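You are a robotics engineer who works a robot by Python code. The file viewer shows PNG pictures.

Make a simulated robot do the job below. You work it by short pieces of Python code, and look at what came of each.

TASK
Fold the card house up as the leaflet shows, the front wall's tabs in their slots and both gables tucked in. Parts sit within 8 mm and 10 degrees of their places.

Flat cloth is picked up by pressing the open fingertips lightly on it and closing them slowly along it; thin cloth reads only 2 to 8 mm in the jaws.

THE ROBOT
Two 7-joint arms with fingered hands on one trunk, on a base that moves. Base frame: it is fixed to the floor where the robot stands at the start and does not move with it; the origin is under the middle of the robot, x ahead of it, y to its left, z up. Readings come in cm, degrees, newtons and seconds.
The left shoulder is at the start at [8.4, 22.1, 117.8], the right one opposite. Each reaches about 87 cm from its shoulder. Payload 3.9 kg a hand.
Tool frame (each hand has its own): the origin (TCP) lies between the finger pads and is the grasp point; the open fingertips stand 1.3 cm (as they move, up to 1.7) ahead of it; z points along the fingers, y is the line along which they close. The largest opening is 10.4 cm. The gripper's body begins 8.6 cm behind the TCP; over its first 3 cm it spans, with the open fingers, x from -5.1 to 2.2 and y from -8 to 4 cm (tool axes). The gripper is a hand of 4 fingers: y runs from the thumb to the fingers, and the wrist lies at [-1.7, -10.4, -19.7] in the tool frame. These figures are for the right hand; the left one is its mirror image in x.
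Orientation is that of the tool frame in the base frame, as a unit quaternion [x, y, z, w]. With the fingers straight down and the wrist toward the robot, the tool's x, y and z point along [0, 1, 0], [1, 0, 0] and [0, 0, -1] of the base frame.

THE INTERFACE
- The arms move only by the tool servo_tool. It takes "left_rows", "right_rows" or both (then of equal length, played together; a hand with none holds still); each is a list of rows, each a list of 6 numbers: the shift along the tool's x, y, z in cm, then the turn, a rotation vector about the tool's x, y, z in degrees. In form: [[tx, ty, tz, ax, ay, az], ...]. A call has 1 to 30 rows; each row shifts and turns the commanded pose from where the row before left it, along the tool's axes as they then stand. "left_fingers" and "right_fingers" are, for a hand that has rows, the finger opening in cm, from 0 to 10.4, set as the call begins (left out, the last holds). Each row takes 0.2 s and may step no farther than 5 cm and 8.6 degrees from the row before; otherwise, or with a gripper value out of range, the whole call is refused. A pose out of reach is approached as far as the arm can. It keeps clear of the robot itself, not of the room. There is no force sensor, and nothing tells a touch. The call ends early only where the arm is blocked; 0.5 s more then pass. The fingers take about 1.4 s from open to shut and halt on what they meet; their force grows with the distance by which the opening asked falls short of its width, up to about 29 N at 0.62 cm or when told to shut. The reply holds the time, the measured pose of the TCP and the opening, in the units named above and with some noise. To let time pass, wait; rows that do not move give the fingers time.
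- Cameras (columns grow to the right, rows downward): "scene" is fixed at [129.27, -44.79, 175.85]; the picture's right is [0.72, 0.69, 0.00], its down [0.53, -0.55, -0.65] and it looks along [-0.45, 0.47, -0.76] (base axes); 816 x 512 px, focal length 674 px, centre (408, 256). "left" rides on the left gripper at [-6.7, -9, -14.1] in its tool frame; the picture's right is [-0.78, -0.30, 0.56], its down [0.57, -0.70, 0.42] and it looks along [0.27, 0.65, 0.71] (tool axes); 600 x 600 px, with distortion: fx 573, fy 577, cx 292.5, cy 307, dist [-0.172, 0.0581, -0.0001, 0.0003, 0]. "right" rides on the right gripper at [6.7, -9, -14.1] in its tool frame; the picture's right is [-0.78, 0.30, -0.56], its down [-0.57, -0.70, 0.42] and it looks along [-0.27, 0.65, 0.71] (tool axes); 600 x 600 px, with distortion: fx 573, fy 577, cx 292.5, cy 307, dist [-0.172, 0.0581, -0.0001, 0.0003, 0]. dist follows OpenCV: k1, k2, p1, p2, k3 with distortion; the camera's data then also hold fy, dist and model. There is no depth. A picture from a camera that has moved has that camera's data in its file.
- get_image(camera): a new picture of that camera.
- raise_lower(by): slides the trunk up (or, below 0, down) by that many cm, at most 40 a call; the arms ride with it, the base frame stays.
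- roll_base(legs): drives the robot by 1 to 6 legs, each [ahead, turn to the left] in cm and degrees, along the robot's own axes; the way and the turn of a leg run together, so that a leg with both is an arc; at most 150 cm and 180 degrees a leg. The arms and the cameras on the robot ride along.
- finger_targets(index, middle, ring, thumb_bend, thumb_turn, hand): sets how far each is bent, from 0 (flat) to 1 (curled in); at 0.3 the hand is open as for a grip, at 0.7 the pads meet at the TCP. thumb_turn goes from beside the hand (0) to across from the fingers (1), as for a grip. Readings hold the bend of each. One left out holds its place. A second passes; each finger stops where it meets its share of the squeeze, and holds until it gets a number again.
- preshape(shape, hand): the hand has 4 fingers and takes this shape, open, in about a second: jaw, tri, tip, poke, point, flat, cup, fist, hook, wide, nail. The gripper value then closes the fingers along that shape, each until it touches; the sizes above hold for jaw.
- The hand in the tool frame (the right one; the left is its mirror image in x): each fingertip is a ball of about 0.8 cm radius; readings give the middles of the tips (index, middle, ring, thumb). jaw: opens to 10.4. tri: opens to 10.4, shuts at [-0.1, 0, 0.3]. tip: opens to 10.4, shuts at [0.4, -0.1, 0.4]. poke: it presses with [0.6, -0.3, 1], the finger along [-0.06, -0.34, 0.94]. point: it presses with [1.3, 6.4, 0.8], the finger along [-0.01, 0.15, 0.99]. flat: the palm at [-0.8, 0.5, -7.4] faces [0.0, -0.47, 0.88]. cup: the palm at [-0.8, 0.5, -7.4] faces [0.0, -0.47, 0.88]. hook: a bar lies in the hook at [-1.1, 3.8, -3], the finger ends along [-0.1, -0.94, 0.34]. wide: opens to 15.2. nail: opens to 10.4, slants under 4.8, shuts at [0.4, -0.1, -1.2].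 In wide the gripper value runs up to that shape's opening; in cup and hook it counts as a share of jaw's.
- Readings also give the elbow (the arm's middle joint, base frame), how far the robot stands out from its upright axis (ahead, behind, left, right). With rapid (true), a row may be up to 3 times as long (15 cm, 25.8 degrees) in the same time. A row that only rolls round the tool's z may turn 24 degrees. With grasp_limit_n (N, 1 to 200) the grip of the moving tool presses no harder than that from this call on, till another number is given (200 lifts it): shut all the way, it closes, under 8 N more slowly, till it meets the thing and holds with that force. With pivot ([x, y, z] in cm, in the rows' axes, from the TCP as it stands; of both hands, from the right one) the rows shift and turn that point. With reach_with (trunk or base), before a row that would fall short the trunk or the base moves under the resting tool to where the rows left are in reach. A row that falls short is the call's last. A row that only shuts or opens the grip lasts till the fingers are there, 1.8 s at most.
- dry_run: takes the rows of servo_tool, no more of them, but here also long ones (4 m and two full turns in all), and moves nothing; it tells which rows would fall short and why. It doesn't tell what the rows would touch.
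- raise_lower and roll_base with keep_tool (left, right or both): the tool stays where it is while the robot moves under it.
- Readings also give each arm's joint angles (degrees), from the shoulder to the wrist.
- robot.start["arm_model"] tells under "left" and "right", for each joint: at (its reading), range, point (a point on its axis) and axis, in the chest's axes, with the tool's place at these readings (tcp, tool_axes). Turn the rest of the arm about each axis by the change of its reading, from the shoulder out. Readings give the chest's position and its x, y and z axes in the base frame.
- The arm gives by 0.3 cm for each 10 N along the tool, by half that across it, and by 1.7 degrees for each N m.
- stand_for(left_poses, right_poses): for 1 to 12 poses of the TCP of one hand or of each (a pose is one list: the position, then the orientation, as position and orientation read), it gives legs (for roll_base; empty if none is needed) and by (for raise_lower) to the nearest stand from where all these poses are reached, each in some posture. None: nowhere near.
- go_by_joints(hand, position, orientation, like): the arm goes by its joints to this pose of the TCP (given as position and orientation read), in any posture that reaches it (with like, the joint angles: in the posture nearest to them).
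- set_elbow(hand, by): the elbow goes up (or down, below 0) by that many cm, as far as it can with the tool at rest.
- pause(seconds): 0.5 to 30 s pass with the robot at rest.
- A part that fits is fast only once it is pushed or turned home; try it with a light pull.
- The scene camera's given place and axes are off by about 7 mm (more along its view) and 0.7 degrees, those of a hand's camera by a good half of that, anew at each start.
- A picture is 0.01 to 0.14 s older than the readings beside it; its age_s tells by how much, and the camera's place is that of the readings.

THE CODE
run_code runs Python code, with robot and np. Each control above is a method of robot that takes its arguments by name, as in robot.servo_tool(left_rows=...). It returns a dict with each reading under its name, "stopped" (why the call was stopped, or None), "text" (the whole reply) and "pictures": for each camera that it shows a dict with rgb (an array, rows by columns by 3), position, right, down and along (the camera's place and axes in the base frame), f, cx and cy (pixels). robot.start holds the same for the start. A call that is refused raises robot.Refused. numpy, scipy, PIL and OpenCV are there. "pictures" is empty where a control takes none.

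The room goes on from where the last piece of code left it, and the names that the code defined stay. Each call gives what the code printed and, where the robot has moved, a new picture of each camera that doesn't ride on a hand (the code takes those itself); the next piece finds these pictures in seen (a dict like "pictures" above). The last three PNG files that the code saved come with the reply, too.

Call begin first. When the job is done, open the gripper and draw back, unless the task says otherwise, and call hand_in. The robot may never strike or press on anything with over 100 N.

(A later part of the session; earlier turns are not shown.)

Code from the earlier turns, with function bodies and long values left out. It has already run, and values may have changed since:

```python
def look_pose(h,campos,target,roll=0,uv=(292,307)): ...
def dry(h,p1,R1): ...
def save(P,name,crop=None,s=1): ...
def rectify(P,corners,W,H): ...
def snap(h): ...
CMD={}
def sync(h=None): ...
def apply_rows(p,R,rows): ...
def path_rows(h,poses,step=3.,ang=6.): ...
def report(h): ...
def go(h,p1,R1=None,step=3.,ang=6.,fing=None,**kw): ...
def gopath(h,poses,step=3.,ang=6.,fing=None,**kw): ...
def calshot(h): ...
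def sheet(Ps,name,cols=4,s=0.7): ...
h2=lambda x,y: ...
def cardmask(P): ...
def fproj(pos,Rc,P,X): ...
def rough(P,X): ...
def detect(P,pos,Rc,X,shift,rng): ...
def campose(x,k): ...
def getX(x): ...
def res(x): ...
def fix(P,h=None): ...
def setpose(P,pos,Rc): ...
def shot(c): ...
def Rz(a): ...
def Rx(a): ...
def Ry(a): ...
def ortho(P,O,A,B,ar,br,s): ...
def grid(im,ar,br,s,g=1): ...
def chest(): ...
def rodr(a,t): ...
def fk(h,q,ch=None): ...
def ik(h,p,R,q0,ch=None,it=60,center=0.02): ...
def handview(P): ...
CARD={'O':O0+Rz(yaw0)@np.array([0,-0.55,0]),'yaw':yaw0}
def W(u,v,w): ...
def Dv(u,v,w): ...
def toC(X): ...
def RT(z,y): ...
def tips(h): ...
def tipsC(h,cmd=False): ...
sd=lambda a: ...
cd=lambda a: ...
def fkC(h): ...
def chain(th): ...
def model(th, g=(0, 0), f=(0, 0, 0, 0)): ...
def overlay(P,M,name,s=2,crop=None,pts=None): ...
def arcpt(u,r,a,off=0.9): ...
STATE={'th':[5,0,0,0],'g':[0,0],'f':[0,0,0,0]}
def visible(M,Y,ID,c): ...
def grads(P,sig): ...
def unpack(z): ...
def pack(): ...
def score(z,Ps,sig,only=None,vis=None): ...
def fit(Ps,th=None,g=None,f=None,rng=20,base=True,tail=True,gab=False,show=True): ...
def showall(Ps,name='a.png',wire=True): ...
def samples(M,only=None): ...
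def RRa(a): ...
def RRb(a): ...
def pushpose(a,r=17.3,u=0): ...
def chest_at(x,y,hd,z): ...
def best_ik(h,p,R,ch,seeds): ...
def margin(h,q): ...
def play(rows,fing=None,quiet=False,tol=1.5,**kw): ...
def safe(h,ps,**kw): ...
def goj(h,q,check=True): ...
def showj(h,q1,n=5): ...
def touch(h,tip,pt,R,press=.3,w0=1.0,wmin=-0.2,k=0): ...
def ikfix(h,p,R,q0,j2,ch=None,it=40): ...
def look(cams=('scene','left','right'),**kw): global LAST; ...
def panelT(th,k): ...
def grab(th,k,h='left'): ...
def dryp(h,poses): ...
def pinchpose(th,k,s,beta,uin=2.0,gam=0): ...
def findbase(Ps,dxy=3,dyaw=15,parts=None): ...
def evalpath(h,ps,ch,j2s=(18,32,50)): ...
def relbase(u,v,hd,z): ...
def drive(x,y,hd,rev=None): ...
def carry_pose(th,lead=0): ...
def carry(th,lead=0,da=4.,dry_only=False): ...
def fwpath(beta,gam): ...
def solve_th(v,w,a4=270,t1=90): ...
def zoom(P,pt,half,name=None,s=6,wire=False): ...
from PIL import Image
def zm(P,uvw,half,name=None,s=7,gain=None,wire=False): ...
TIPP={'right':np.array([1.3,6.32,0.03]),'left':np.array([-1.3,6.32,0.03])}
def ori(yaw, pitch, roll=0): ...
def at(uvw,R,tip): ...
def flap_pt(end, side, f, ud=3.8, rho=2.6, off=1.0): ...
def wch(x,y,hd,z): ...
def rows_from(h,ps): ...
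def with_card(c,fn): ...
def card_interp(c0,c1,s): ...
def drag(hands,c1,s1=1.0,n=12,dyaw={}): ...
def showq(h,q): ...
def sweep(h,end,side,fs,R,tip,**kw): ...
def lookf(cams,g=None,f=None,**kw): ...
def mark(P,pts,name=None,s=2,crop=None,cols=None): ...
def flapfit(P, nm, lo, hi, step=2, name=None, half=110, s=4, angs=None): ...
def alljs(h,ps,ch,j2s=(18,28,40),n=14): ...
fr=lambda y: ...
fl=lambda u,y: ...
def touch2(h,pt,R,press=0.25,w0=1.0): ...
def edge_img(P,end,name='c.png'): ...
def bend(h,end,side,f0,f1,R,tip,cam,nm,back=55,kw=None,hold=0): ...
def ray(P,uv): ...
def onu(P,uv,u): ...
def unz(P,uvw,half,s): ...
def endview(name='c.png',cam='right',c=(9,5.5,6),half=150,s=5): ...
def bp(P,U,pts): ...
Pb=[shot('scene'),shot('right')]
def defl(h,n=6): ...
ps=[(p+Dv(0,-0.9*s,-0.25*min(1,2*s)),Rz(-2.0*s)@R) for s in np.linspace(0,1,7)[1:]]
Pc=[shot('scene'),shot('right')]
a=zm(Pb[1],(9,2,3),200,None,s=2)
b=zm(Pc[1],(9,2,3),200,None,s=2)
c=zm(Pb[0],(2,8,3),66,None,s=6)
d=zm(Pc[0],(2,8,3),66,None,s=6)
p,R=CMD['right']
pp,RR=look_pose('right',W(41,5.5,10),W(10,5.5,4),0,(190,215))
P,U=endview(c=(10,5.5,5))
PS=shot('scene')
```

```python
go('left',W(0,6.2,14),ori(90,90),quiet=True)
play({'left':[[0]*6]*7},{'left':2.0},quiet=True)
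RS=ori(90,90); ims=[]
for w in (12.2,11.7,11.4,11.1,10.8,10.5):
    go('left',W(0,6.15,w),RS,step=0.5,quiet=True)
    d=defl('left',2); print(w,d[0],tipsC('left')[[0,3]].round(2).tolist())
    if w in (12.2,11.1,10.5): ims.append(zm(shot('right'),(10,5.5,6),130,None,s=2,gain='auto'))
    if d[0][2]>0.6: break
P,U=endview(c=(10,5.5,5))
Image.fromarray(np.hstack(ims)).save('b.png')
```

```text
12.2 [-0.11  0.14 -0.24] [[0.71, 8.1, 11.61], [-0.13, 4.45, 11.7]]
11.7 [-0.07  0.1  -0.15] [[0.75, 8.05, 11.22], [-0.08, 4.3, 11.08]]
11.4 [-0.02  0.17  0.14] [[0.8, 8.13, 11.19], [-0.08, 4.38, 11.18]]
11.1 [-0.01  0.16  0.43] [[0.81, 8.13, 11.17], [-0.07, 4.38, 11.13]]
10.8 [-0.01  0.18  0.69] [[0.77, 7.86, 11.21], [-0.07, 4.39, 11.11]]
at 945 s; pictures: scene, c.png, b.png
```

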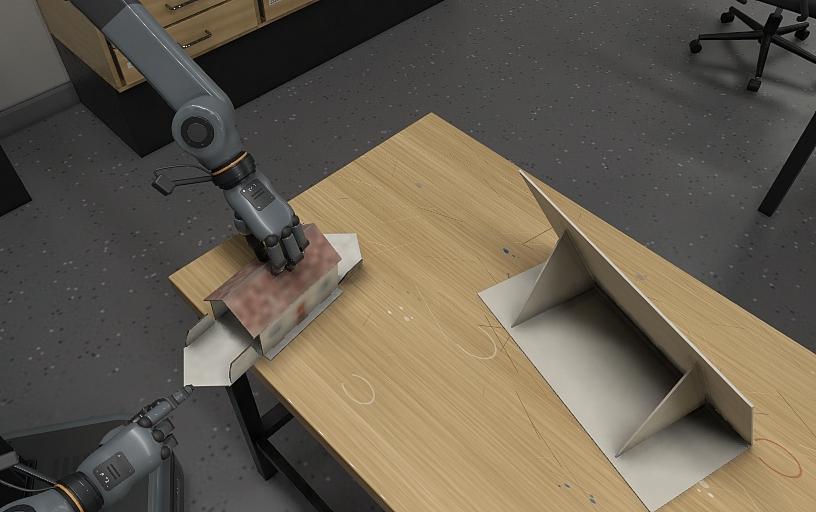

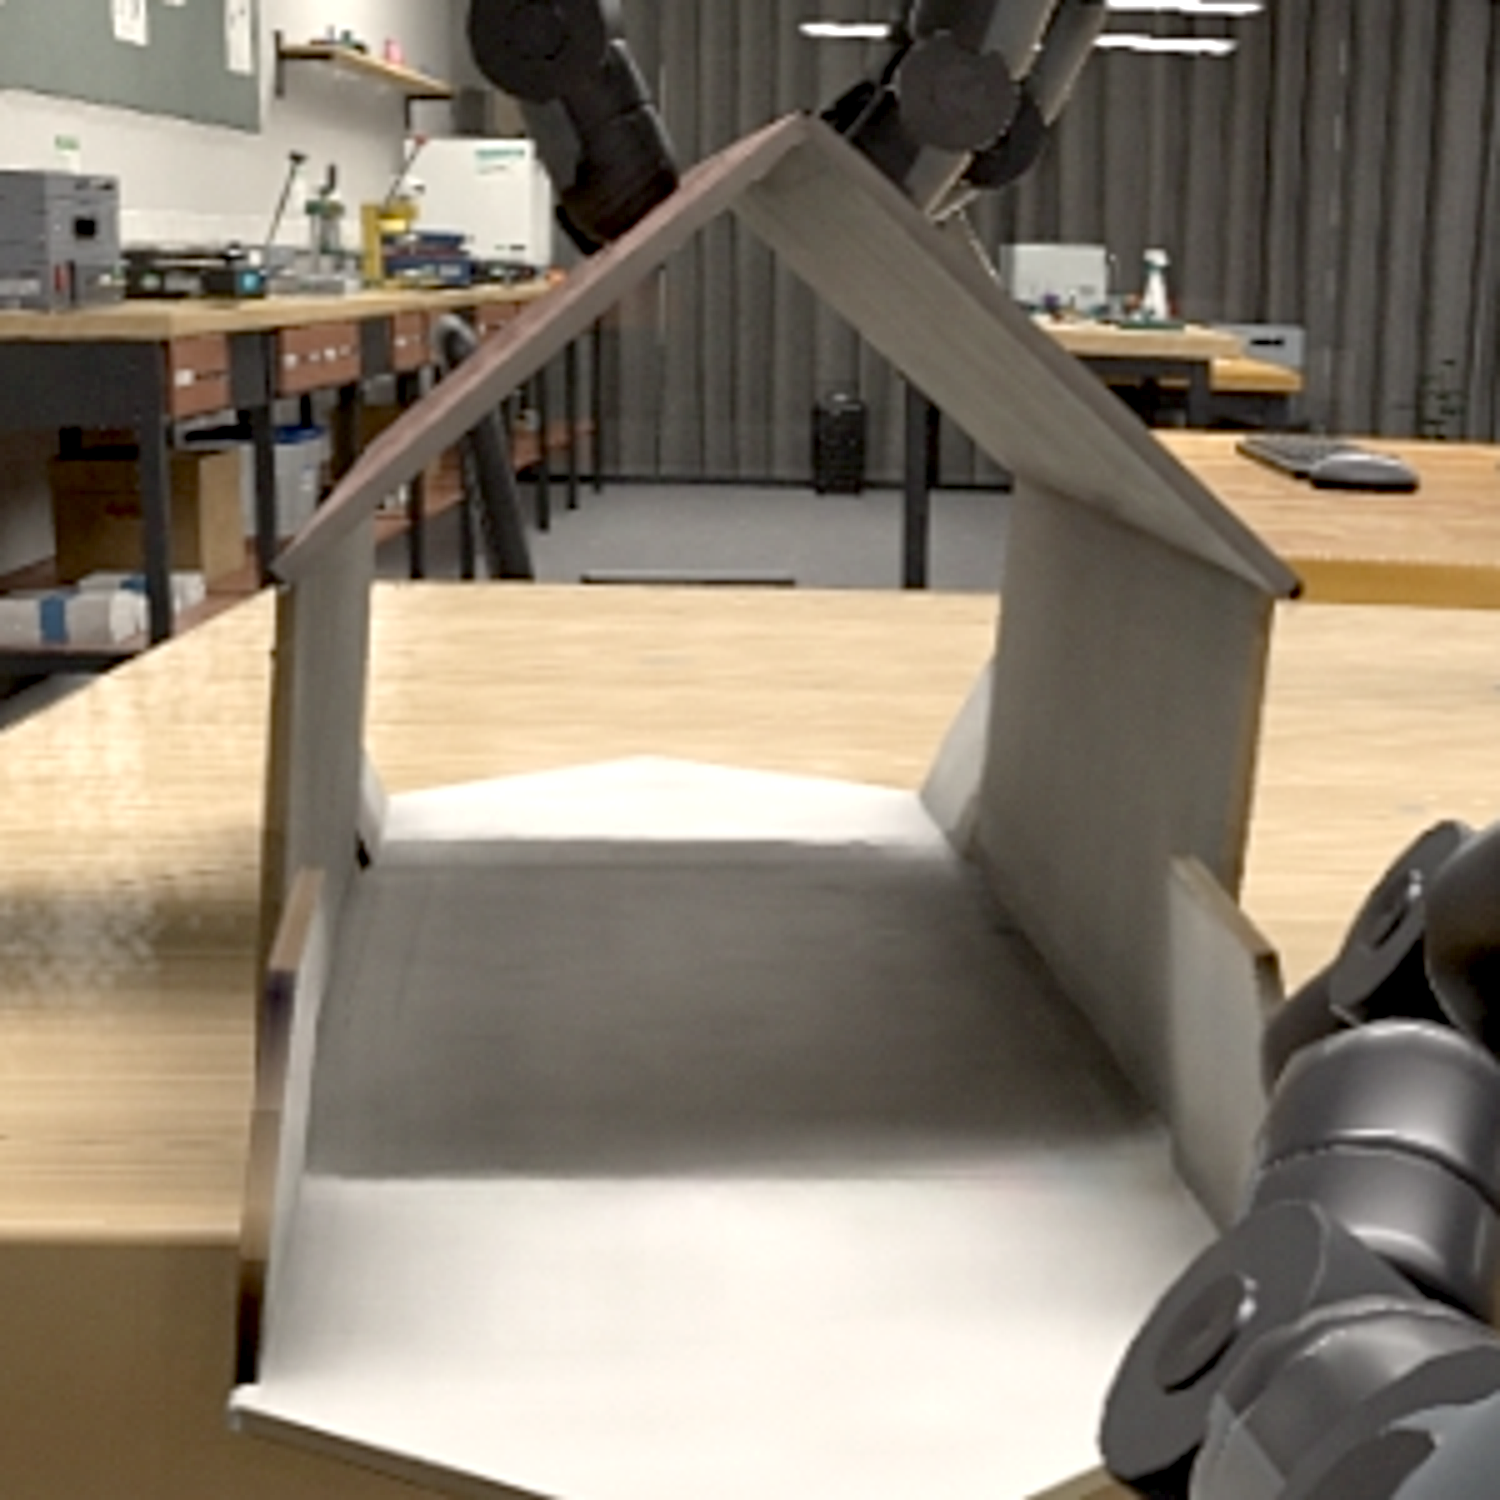

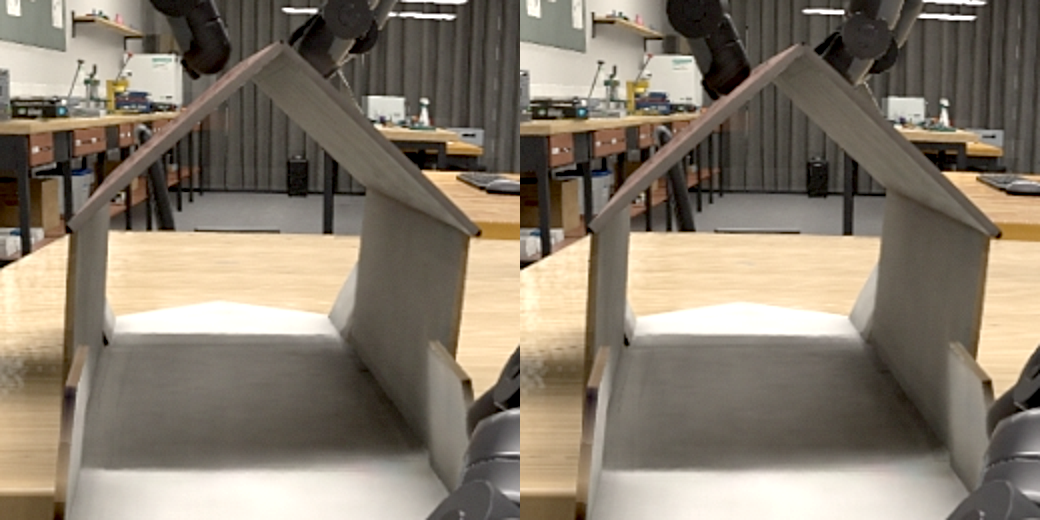

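```python
go('left',W(0,6.15,11.3),RS,step=0.3,quiet=True)
def carry_house(h,c1,n=10):
    c0=dict(CARD); p,R=CMD[h]; rel=Rz(-c0['yaw'])@(p-c0['O']); ps=[]
    for s in np.linspace(0,1,n+1)[1:]:
        c=card_interp(c0,c1,s); ps.append((c['O']+Rz(c['yaw'])@rel,Rz(c['yaw']-c0['yaw'])@R))
    safe(h,ps); CARD.update(c1)
carry_house('left',{'O':np.array([65.0,-7.5,85.3]),'yaw':-92.0})
p,R=CMD['left']; gopath('left',[(p+Dv(0,0,0.5),R),(p+Dv(0,0,3),R)],step=0.8,quiet=True)
STATE['th']=np.array([95,44,82,52.5])
pp,RR=look_pose('right',W(41,5.5,10),W(10,5.5,4),0,(190,215)); safe('right',[(pp,RR)])
look(('scene','right'))
```

```text
left at [70.99 -7.76 96.7 ] meas-cmd [-0.16 -0.05  0.1 ] rot [0.24 0.08 0.06] w 2.02 J [119, 43, -136, 89, -5, 20, 125] t 948.2
right at [ 72.5  -33.7   86.19] meas-cmd [-0.11 -0.1   0.12] rot [0.18 0.14 0.38] w 9.61 J [-34, 12, 7, 119, -90, 49, 137] t 950.4
FIT O [64.97 -8.5  85.3 ] yaw -86.6 th [95.4 43.5 82.1 51.6] cum [ 95.4 138.9 221.  272.6] g [-0. -0.] f [68. 66. 98. 97.] tip [11.22  0.03] score 243
at 950 s; pictures: scene, a.png
```

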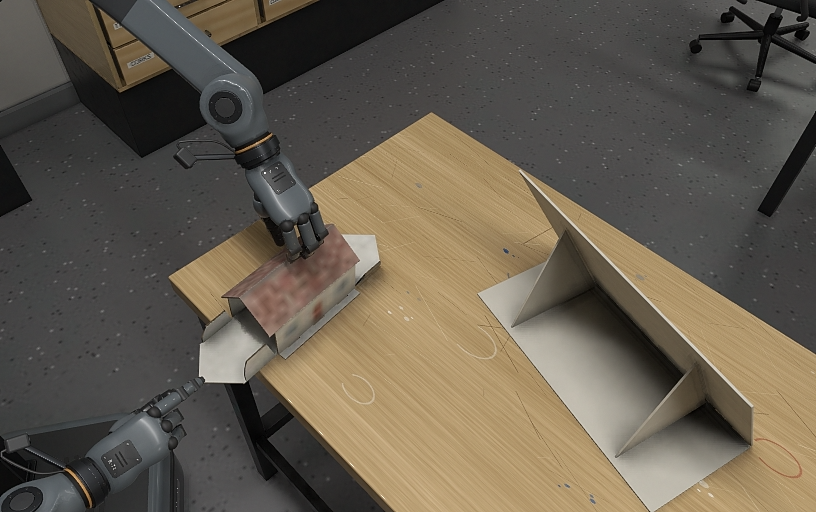

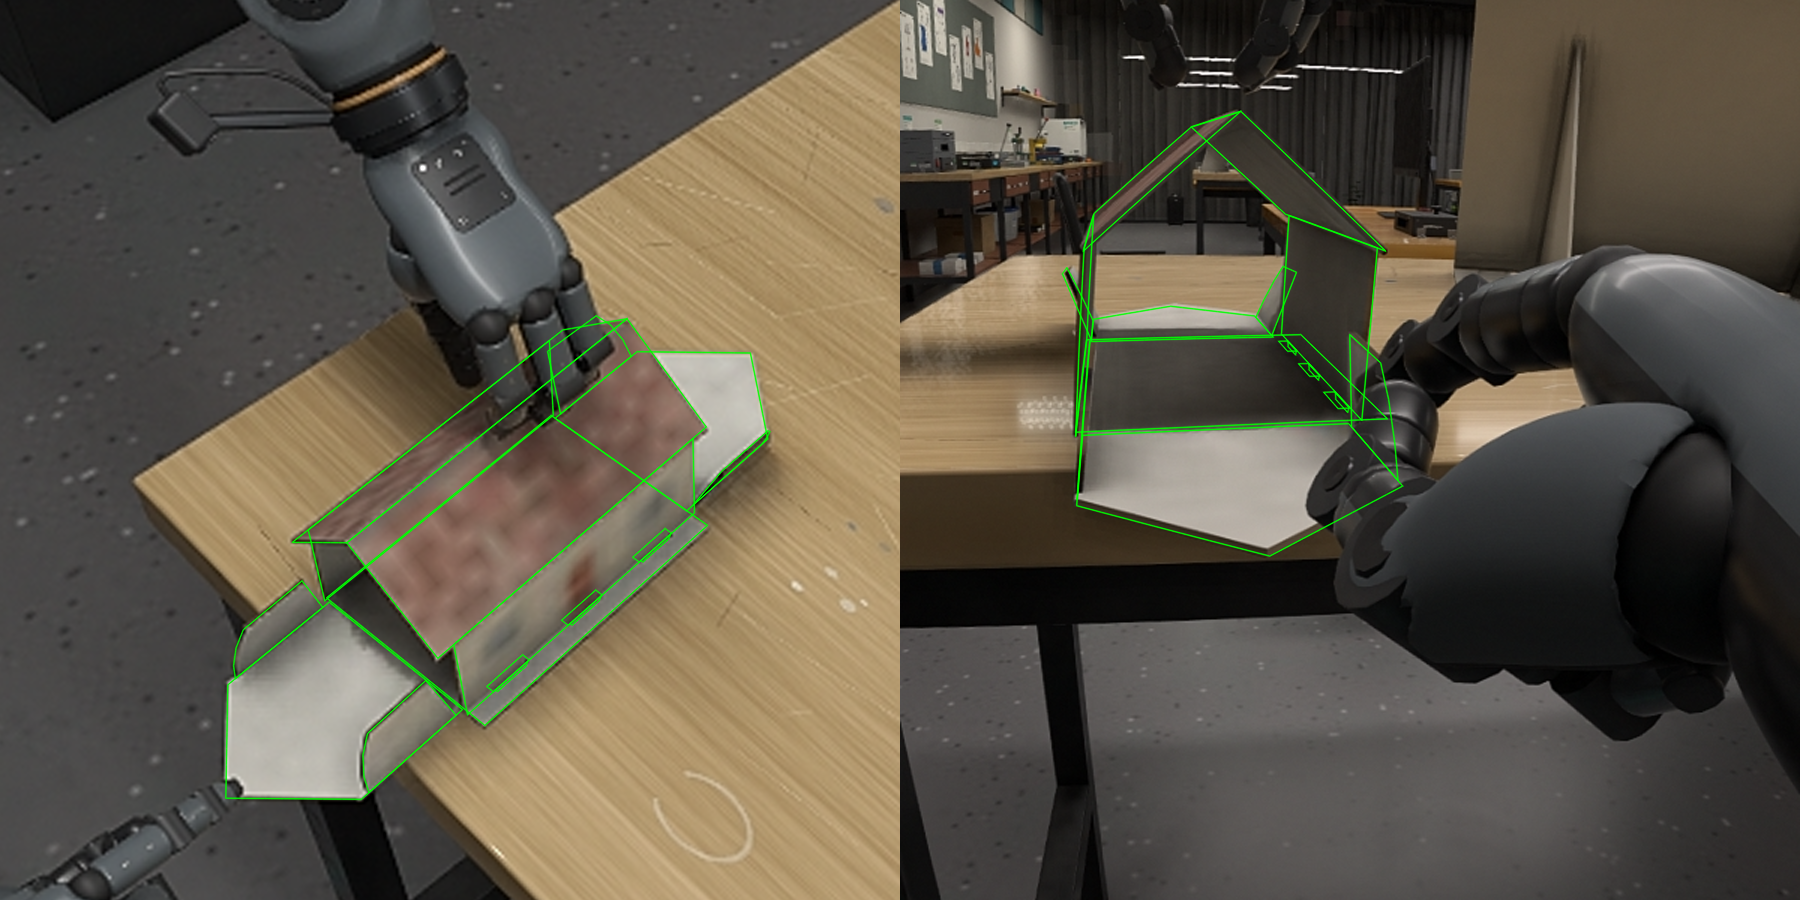

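```python
go('left',W(2,6.2,16),ori(90,90),quiet=True)
play({'left':[[0]*6]*7},{'left':10.4},quiet=True); TI=tips('left')[0].copy(); print(tips('left'))
RE=ori(90,100)
def lidx(u,v,w): return at((u,v,w),RE,TI)
safe('left',[lidx(8.4,11.1,14),lidx(8.4,11.1,9.3)]); print(tipsC('left'))
RHo=ori(180,74); ph,_=at((9.6,3.9,0.5),RHo,TIPP['right'])
safe('right',[(ph+Dv(10,2,6),ori(180,55)),(ph+Dv(4,0,4),RHo),(ph+Dv(0.8,0,2),RHo)])
touch2('right',(9.7,3.9),RHo,0.6)
P0=shot('right'); S0=shot('scene')
for w in (8.6,8.3,8.0,7.7):
    gopath('left',[lidx(8.4,11.1,w)],quiet=True); d=defl('left',1); print(w,d,tipsC('left')[[0,1,3]].round(2).tolist())
    if d[0][2]>0.35: break
WE=w
def pair(P0,P1,S0,S1):
    a=zm(P0,(9,2,3),200,None,s=2); b=zm(P1,(9,2,3),200,None,s=2)
    c=zm(S0,(3,8,3),50,None,s=8); d=zm(S1,(3,8,3),50,None,s=8)
    Image.fromarray(np.vstack([np.hstack([a,b]),np.hstack([c,d])])).save('c.png')
pair(P0,shot('right'),S0,shot('scene'))
```

```text
[[-1.11  5.99  0.36]
 [ 1.09  5.99  0.44]
 [ 3.49  6.    0.15]
 [-0.03 -6.01  0.09]]
left at [ 70.57 -15.42  95.88] meas-cmd [-0.09  0.04 -0.11] rot [ 0.21  0.31 -0.02] w 9.7 J [132, 31, -144, 96, -4, 20, 144] t 959.1
[[ 8.35 11.01  9.15]
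 [ 6.15 10.99  9.08]
 [ 3.75 11.05  9.37]
 [ 7.27 -0.75 11.57]]
right at [ 70.96 -24.64  86.26] meas-cmd [-0.18  0.01  0.17] rot [ 0.35 -0.18  0.38] w 9.61 J [-8, 23, -4, 123, -134, 63, 155] t 962.6
right ['0.70:0.94', '0.55:0.67', '0.40:0.69', '0.25:0.51', '0.10:0.50', '-0.05:0.50', '-0.20:0.48']
8.6 (array([-0.09, -0.08, -0.14]), array([-0.14,  0.22, -0.02])) [[8.31, 11.01, 8.44], [6.11, 11.0, 8.37], [7.23, -0.75, 10.82]]
8.3 (array([-0.03, -0.07,  0.03]), array([0.03, 0.22, 0.06])) [[8.36, 11.03, 8.32], [6.16, 11.02, 8.25], [7.29, -0.91, 10.64]]
8.0 (array([-0.07,  0.11,  0.09]), array([0.27, 0.3 , 0.06])) [[8.32, 11.21, 8.11], [6.12, 11.2, 8.04], [7.25, -0.74, 10.37]]
7.7 (array([0.06, 0.11, 0.2 ]), array([0.59, 0.45, 0.13])) [[8.53, 11.08, 8.12], [6.22, 11.18, 7.89], [7.39, -0.74, 10.15]]
at 975 s; pictures: scene, c.png
```

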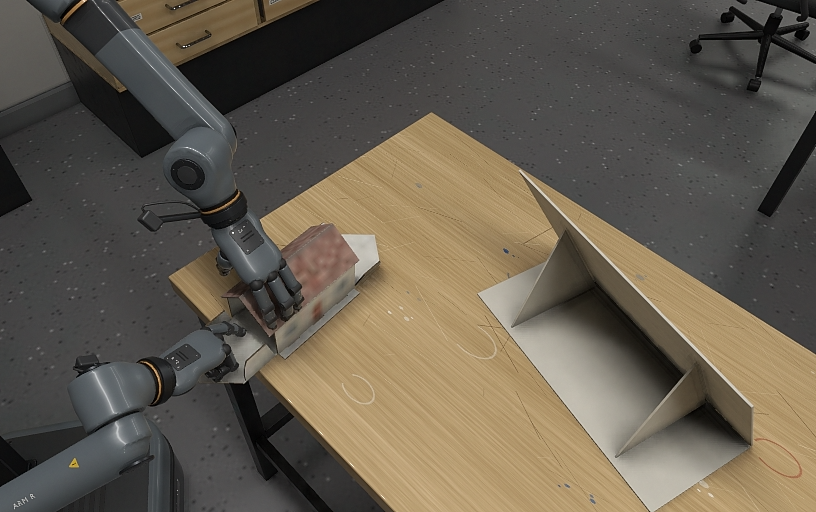

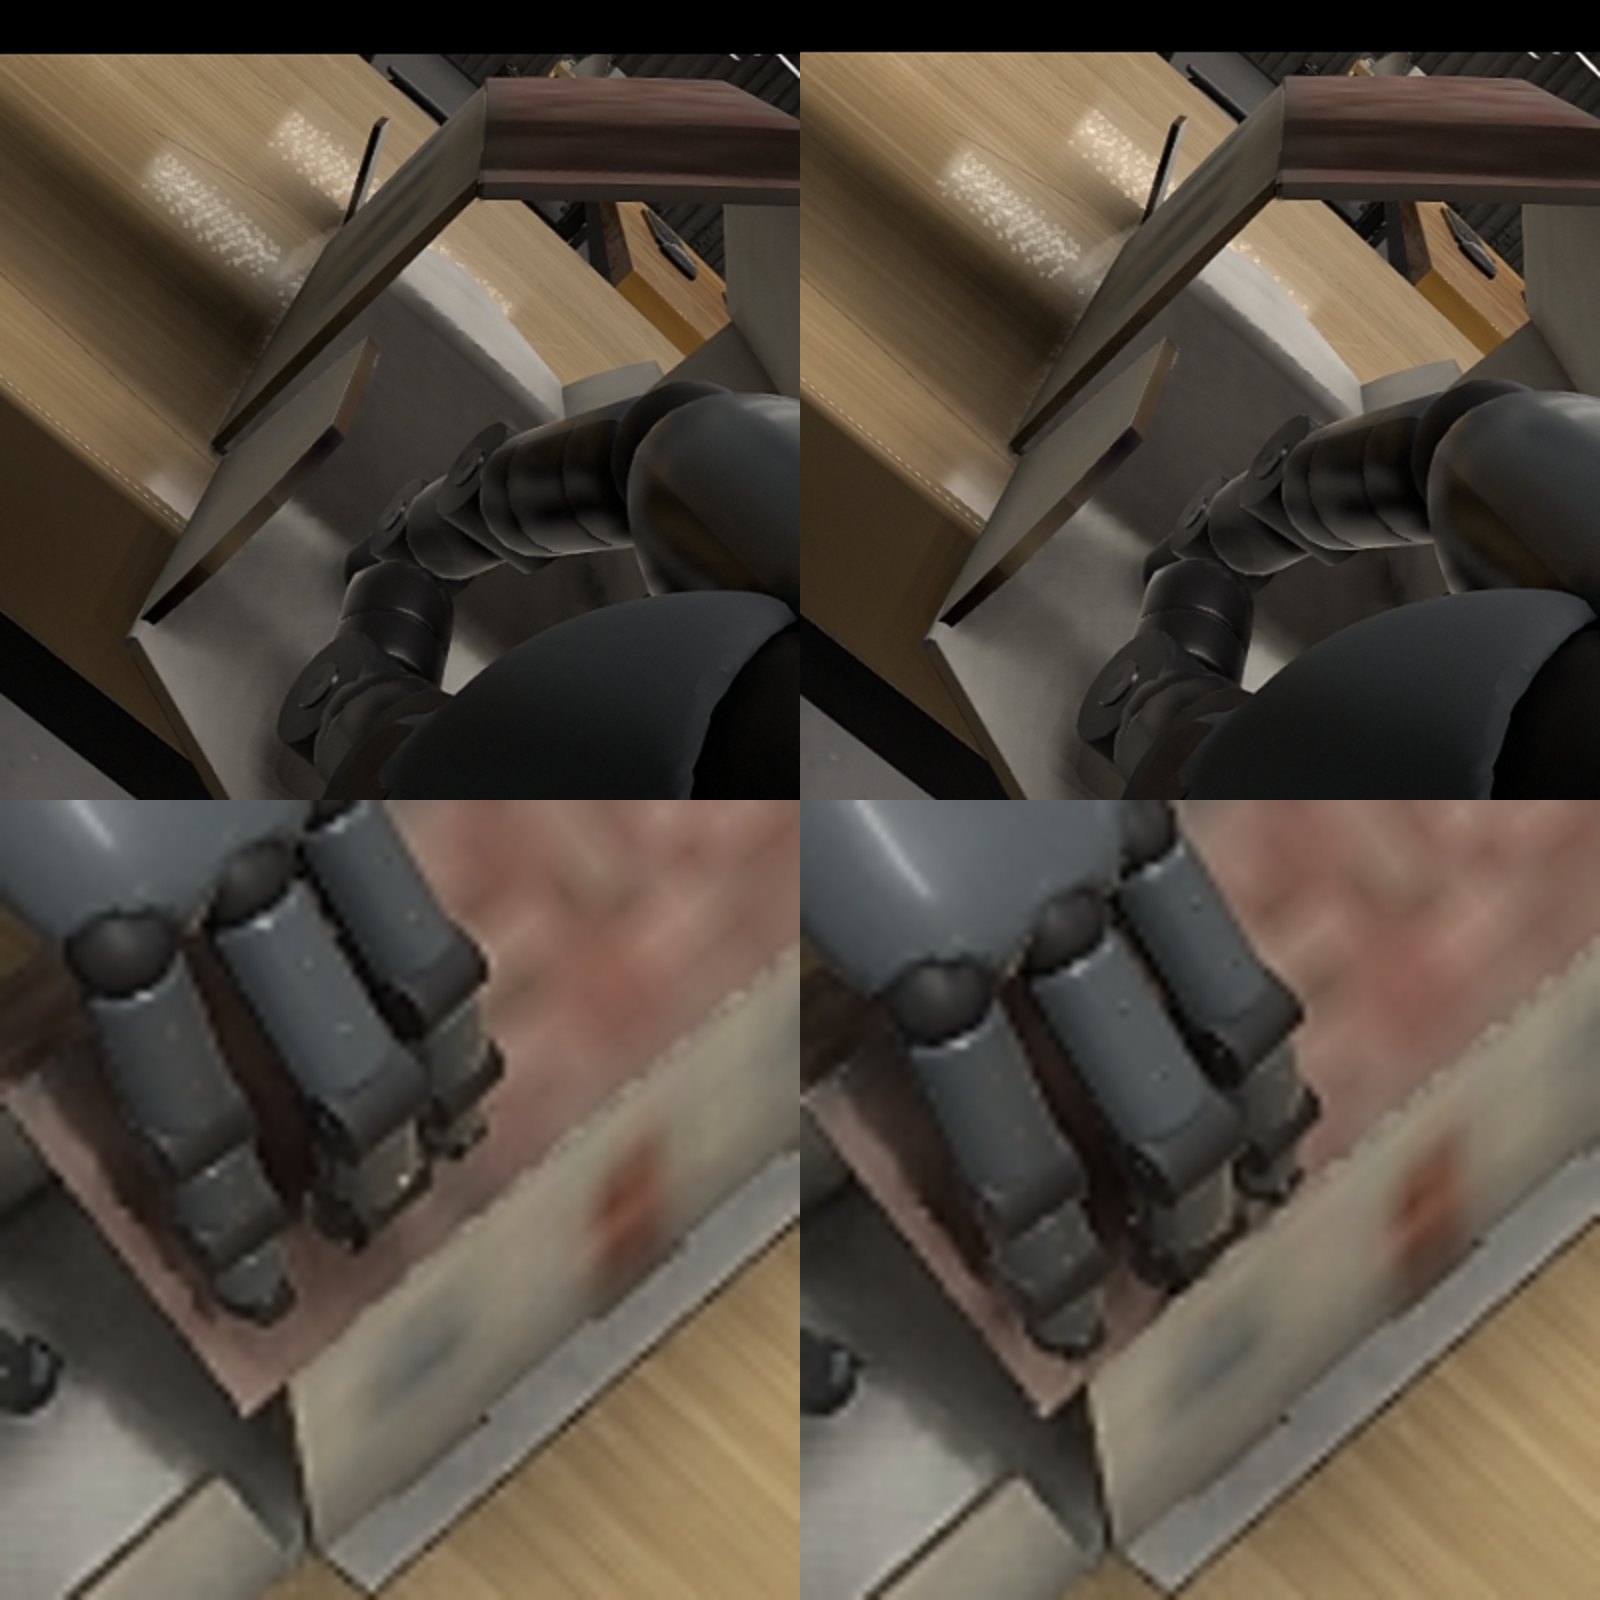

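```python
ims=[]
for (v,w) in ((10.7,7.55),(10.3,7.4),(9.9,7.3)):
    gopath('left',[lidx(8.4,v,w)],step=0.15,quiet=True); d=defl('left',2); e=defl('right',1)
    print(v,w,d,e,tipsC('left')[[0,1,3]].round(2).tolist())
    if d[0][1]>0.55: break
pair(P0,shot('right'),S0,shot('scene'))
```

```text
10.7 7.55 (array([0.11, 0.34, 0.36]), array([0.91, 0.13, 0.23])) (array([ 0.18, -0.32,  0.72]), array([-0.07,  1.27,  0.77])) [[8.6, 10.53, 8.12], [6.21, 11.03, 7.96], [7.46, -0.76, 10.03]]
10.3 7.4 (array([0.01, 0.44, 0.53]), array([1.12, 0.26, 0.39])) (array([ 0.2 , -0.34,  0.71]), array([-0.05,  1.27,  0.88])) [[8.42, 10.44, 8.16], [6.14, 10.83, 8.04], [7.38, -1.08, 10.03]]
9.9 7.3 (array([-0.16,  0.47,  0.61]), array([1.4 , 0.29, 0.38])) (array([ 0.2 , -0.35,  0.7 ]), array([-0.05,  1.27,  0.88])) [[8.3, 10.11, 8.14], [5.96, 10.47, 8.05], [7.2, -1.44, 9.98]]
at 987 s; pictures: scene, c.png
```

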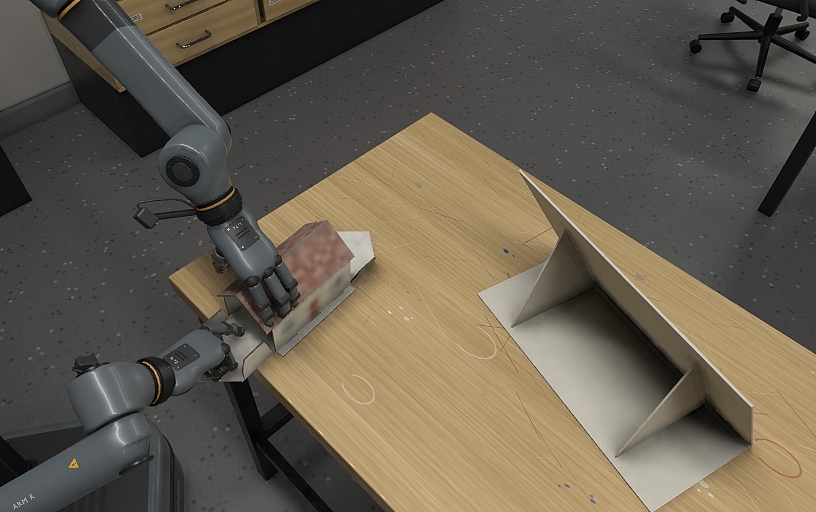

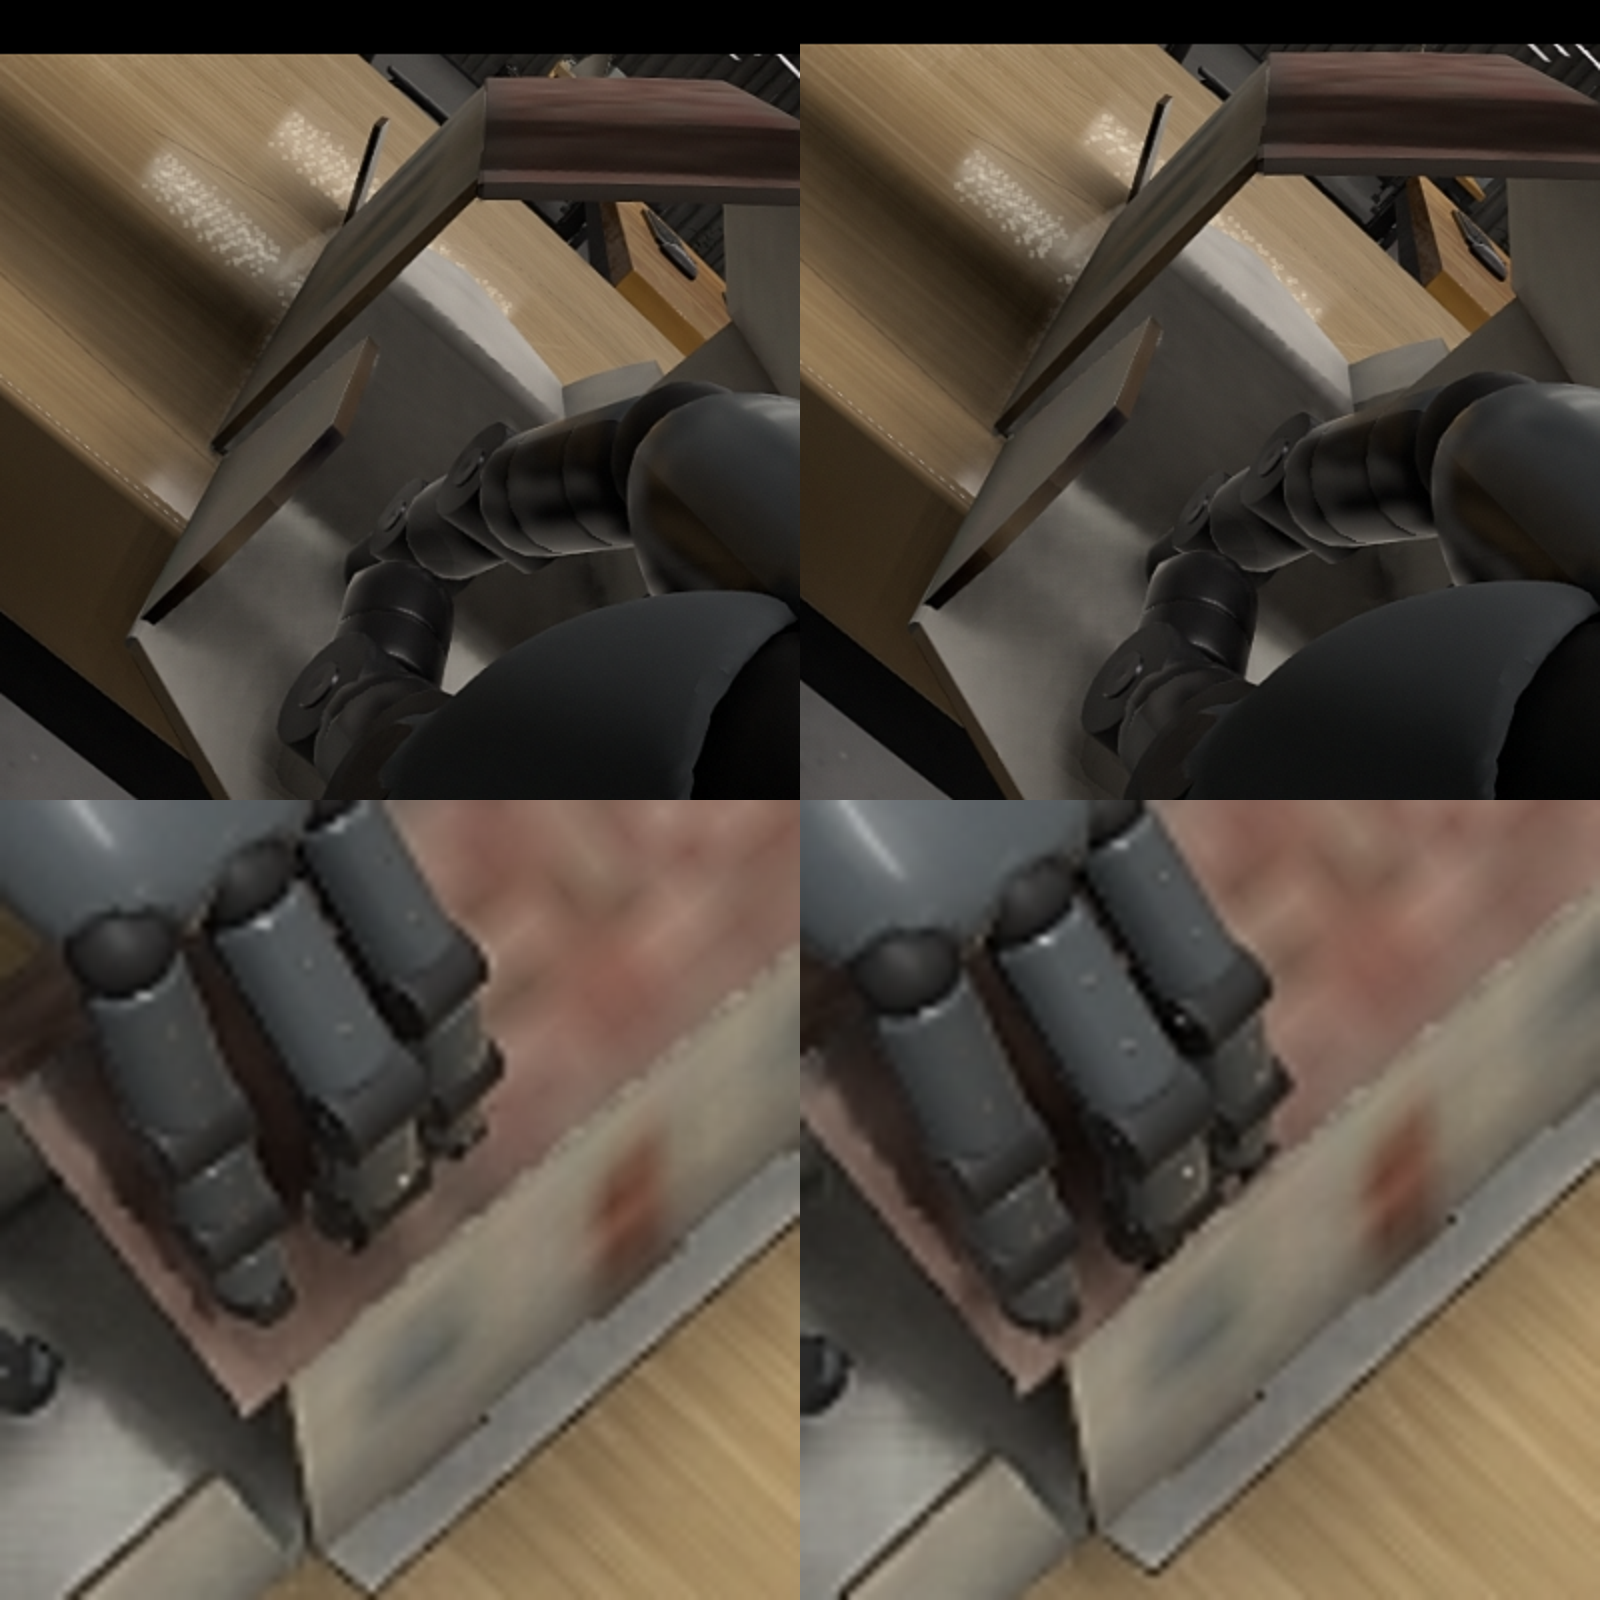

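```python
gopath('left',[lidx(8.4,10.3,7.8),lidx(8.4,10.5,8.6),lidx(8.4,10.8,10.5),lidx(6,11,17)],step=0.6,quiet=True)
p,R=CMD['right']; gopath('right',[(p+Dv(0,0,1.1),R),(p+Dv(1.5,0,4),R)],step=0.8,quiet=True)
pp,RR=look_pose('right',W(41,5.5,10),W(10,5.5,4),0,(190,215))
safe('right',[(CMD['right'][0]+Dv(9,0,1),CMD['right'][1]),(pp,RR)])
CARD['yaw']=-84.0; CARD['O']=np.array([64.0,-8.5,85.3])
look(('scene','right'))
P,U=endview(c=(10,5.5,5))
ch=chest(); RB=ori(92,70); RP=ori(198,75)
print(alljs('left',[at((7.3,-0.95,0.65),RB,TIPP['left'])],ch,n=8)[:3]); print(alljs('right',[at((7.5,11.2,8.2),RP,TIPP['right'])],ch,n=8)[:3]); report('left'); report('right')
```

```text
right at [ 75.02 -33.83  86.01] meas-cmd [ 0.01 -0.06 -0.06] rot [ 0.18 -0.02  0.23] w 9.63 J [-27, 14, 12, 113, -88, 58, 137] t 998.9
FIT O [64.26 -9.05 85.3 ] yaw -84.1 th [93.5 47.5 80.5 50.9] cum [ 93.5 141.1 221.5 272.4] g [-0. -0.] f [68. 66. 98. 97.] tip [11.13 -0.21] score 253
[(27, [-7, 18, -9, 117, -130, 58, 142], [-7, 18, -9, 117, -130, 58, 142]), (22, [-4, 28, -14, 117, -127, 52, 150], [-4, 28, -14, 117, -127, 52, 150]), (13, [-9, 18, -25, 131, 29, -60, -17], [-9, 18, -25, 131, 29, -60, -17])]
[(37, [18, 40, -6, 96, -101, 70, 135], [18, 40, -6, 96, -101, 70, 135]), (36, [17, 28, 3, 97, -111, 79, 132], [17, 28, 3, 97, -111, 79, 132]), (28, [17, 18, 11, 98, -120, 87, 128], [17, 18, 11, 98, -120, 87, 128])]
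left at [ 70.44 -13.01 103.57] meas-cmd [ 0.02  0.06 -0.12] rot [ 0.27  0.4  -0.18] w 9.73 J [139, 34, -146, 92, -2, 31, 143] t 998.9
right at [ 75.02 -33.83  86.01] meas-cmd [ 0.01 -0.06 -0.06] rot [ 0.18 -0.02  0.23] w 9.63 J [-27, 14, 12, 113, -88, 58, 137] t 998.9
at 1001 s; pictures: scene, a.png, c.png
```

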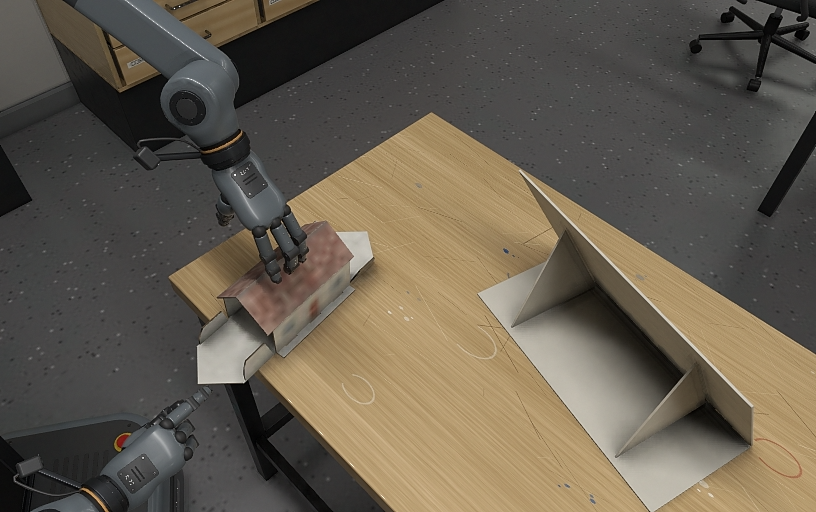

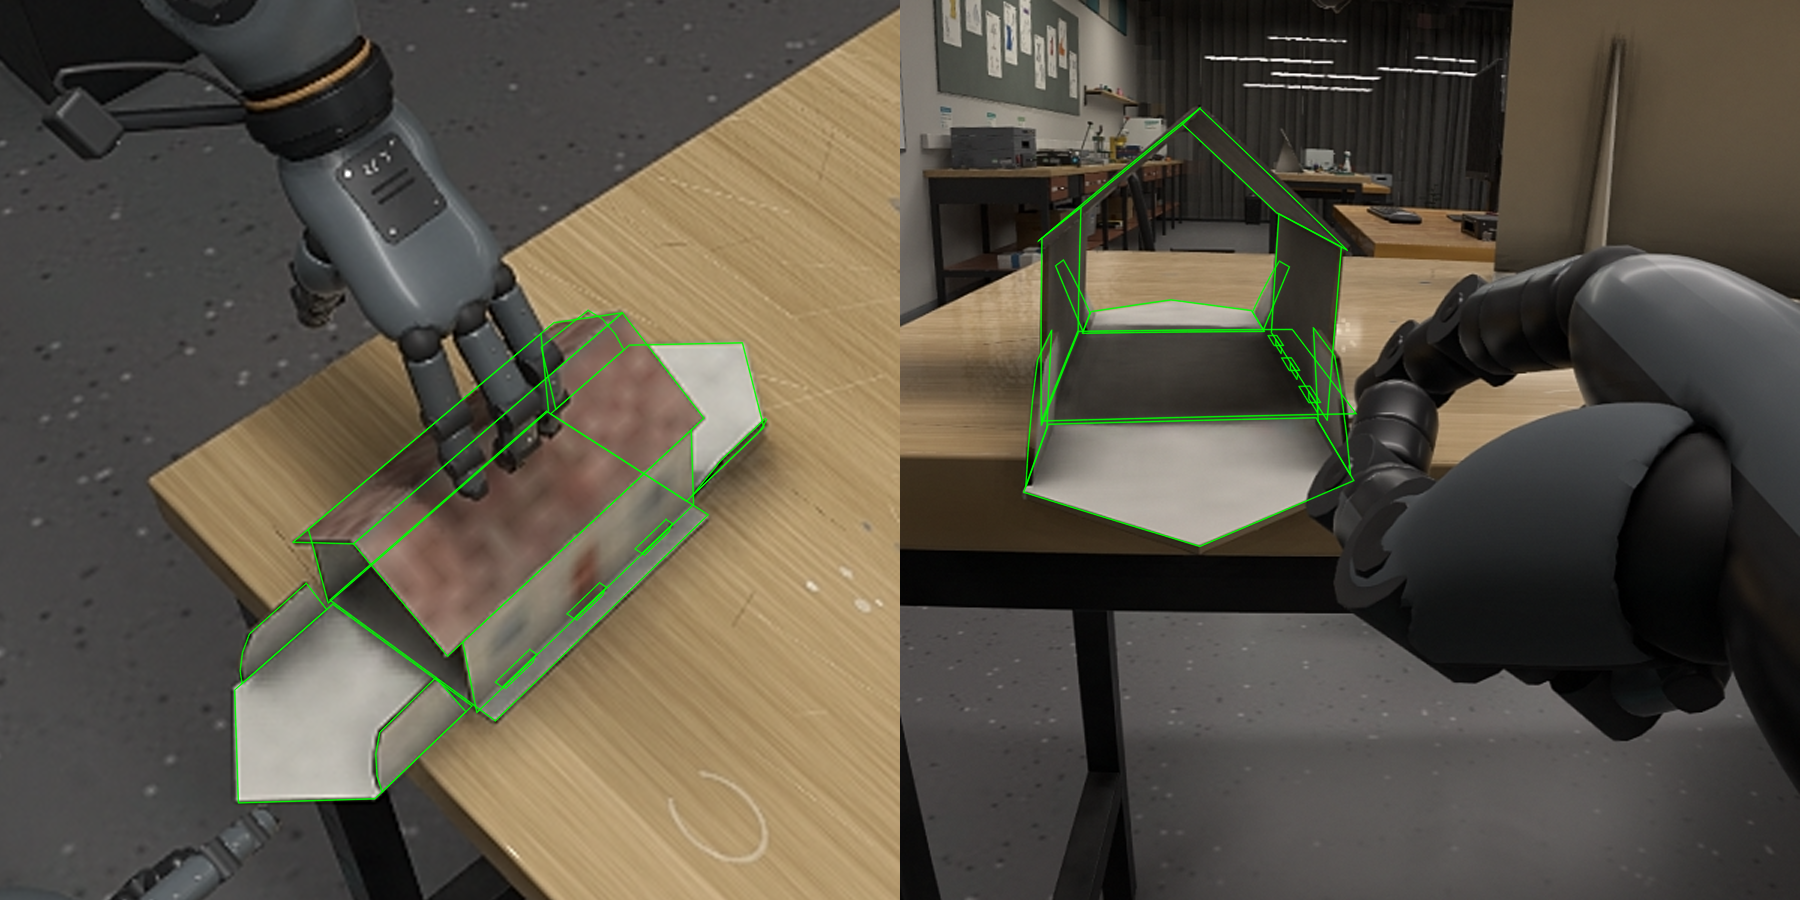

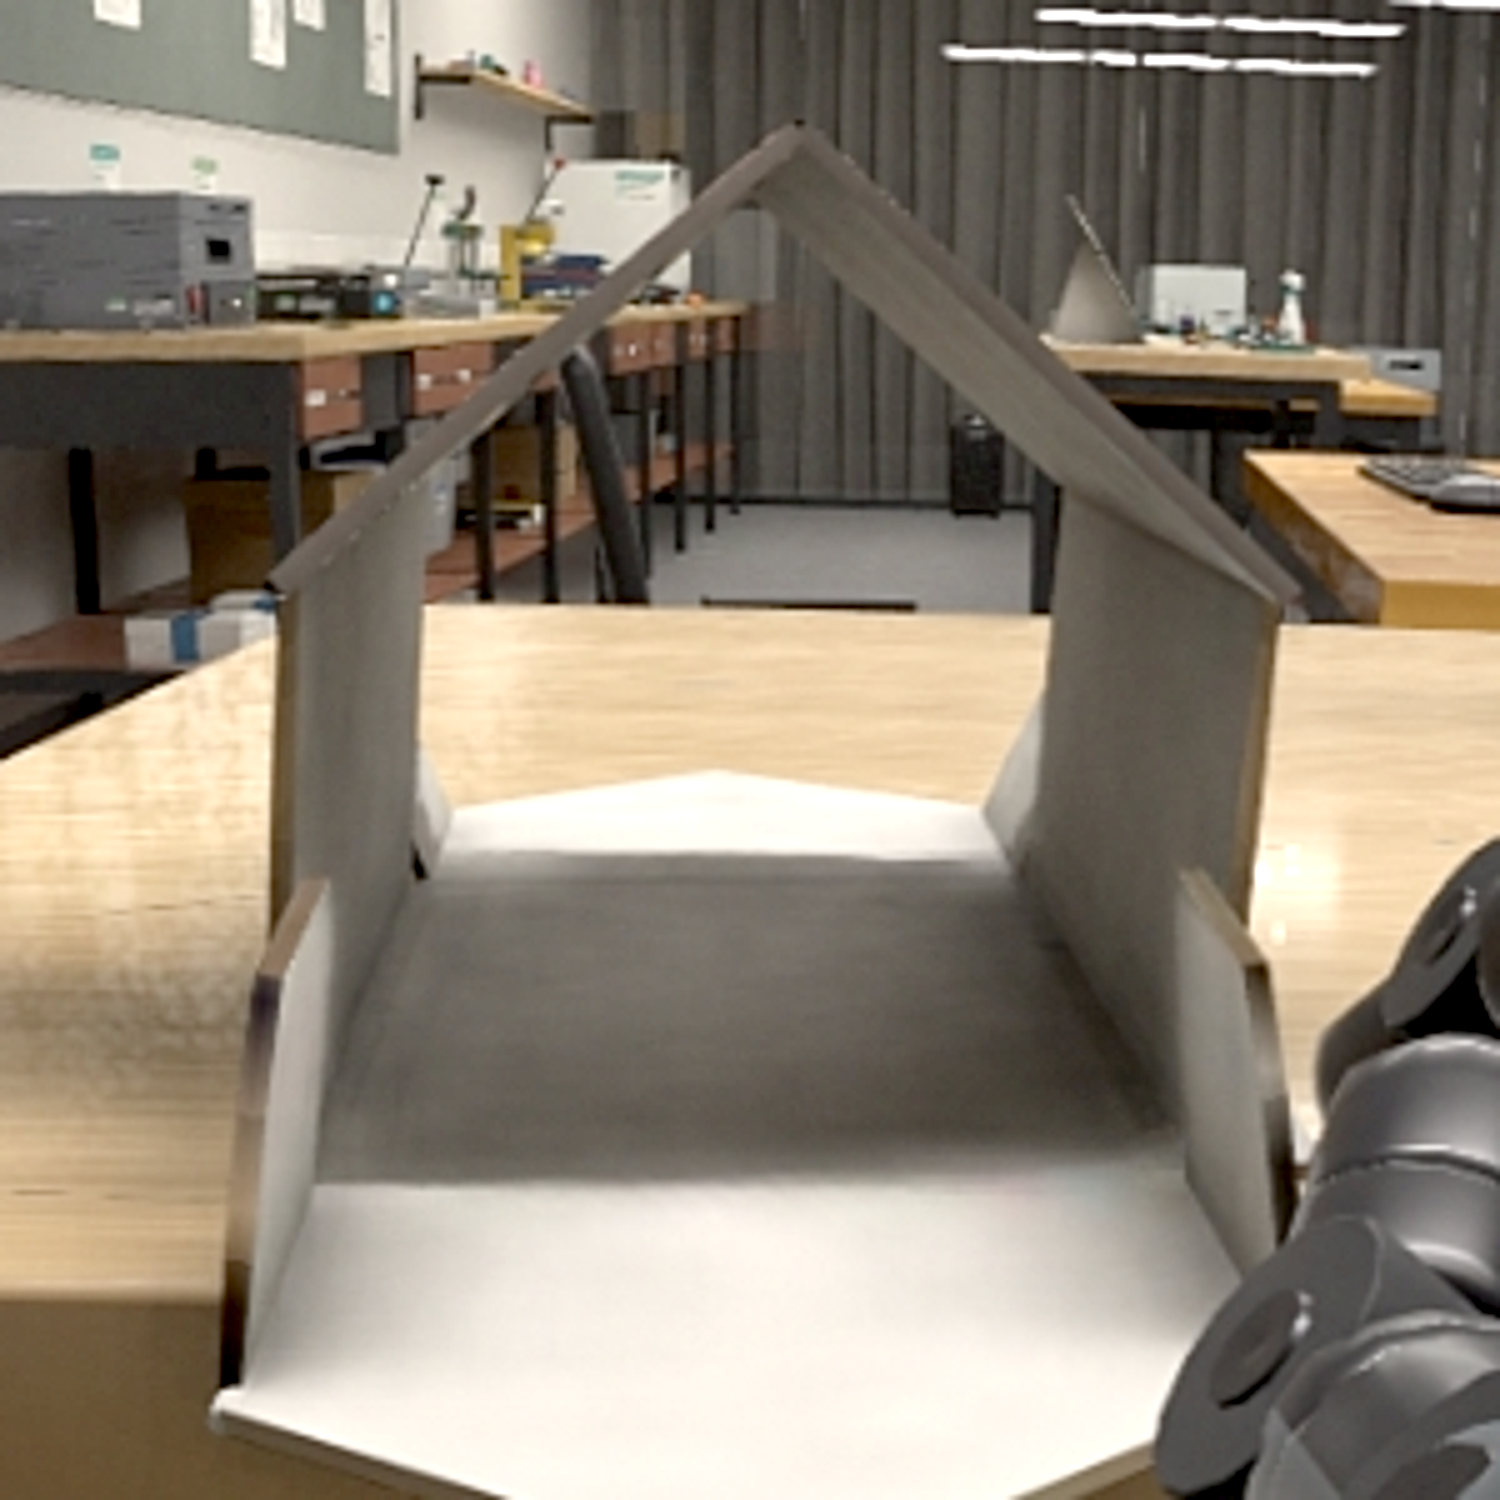

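```python
import inspect
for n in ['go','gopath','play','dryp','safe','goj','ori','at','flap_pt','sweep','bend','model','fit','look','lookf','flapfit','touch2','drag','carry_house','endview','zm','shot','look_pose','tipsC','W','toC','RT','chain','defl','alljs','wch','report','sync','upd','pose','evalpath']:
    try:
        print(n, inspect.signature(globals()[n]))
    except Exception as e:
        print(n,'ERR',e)
print(STATE, CARD)
```

```text
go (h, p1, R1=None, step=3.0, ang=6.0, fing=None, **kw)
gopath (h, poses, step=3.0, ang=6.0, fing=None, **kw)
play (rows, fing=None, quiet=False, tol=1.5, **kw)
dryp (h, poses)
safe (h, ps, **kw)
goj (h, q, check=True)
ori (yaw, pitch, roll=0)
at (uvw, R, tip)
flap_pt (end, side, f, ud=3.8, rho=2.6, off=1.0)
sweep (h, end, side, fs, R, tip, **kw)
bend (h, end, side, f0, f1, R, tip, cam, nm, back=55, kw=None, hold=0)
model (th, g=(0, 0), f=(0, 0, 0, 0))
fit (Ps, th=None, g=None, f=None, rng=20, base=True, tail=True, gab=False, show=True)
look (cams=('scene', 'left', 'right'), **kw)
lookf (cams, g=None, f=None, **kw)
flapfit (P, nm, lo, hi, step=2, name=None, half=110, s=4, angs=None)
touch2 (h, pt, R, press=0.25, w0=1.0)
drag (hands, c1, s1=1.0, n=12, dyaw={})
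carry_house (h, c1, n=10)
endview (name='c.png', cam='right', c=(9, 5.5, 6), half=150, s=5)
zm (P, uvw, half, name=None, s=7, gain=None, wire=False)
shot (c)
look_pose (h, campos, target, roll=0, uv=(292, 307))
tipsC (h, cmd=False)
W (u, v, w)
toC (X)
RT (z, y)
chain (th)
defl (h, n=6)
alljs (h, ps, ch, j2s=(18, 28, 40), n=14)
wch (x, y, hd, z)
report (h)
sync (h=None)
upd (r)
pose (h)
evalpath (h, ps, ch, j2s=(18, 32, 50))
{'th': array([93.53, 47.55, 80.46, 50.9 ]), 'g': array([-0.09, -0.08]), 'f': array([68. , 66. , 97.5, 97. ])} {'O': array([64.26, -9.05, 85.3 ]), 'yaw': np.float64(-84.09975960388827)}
at 1001 s; pictures: none, as the robot has not moved
```

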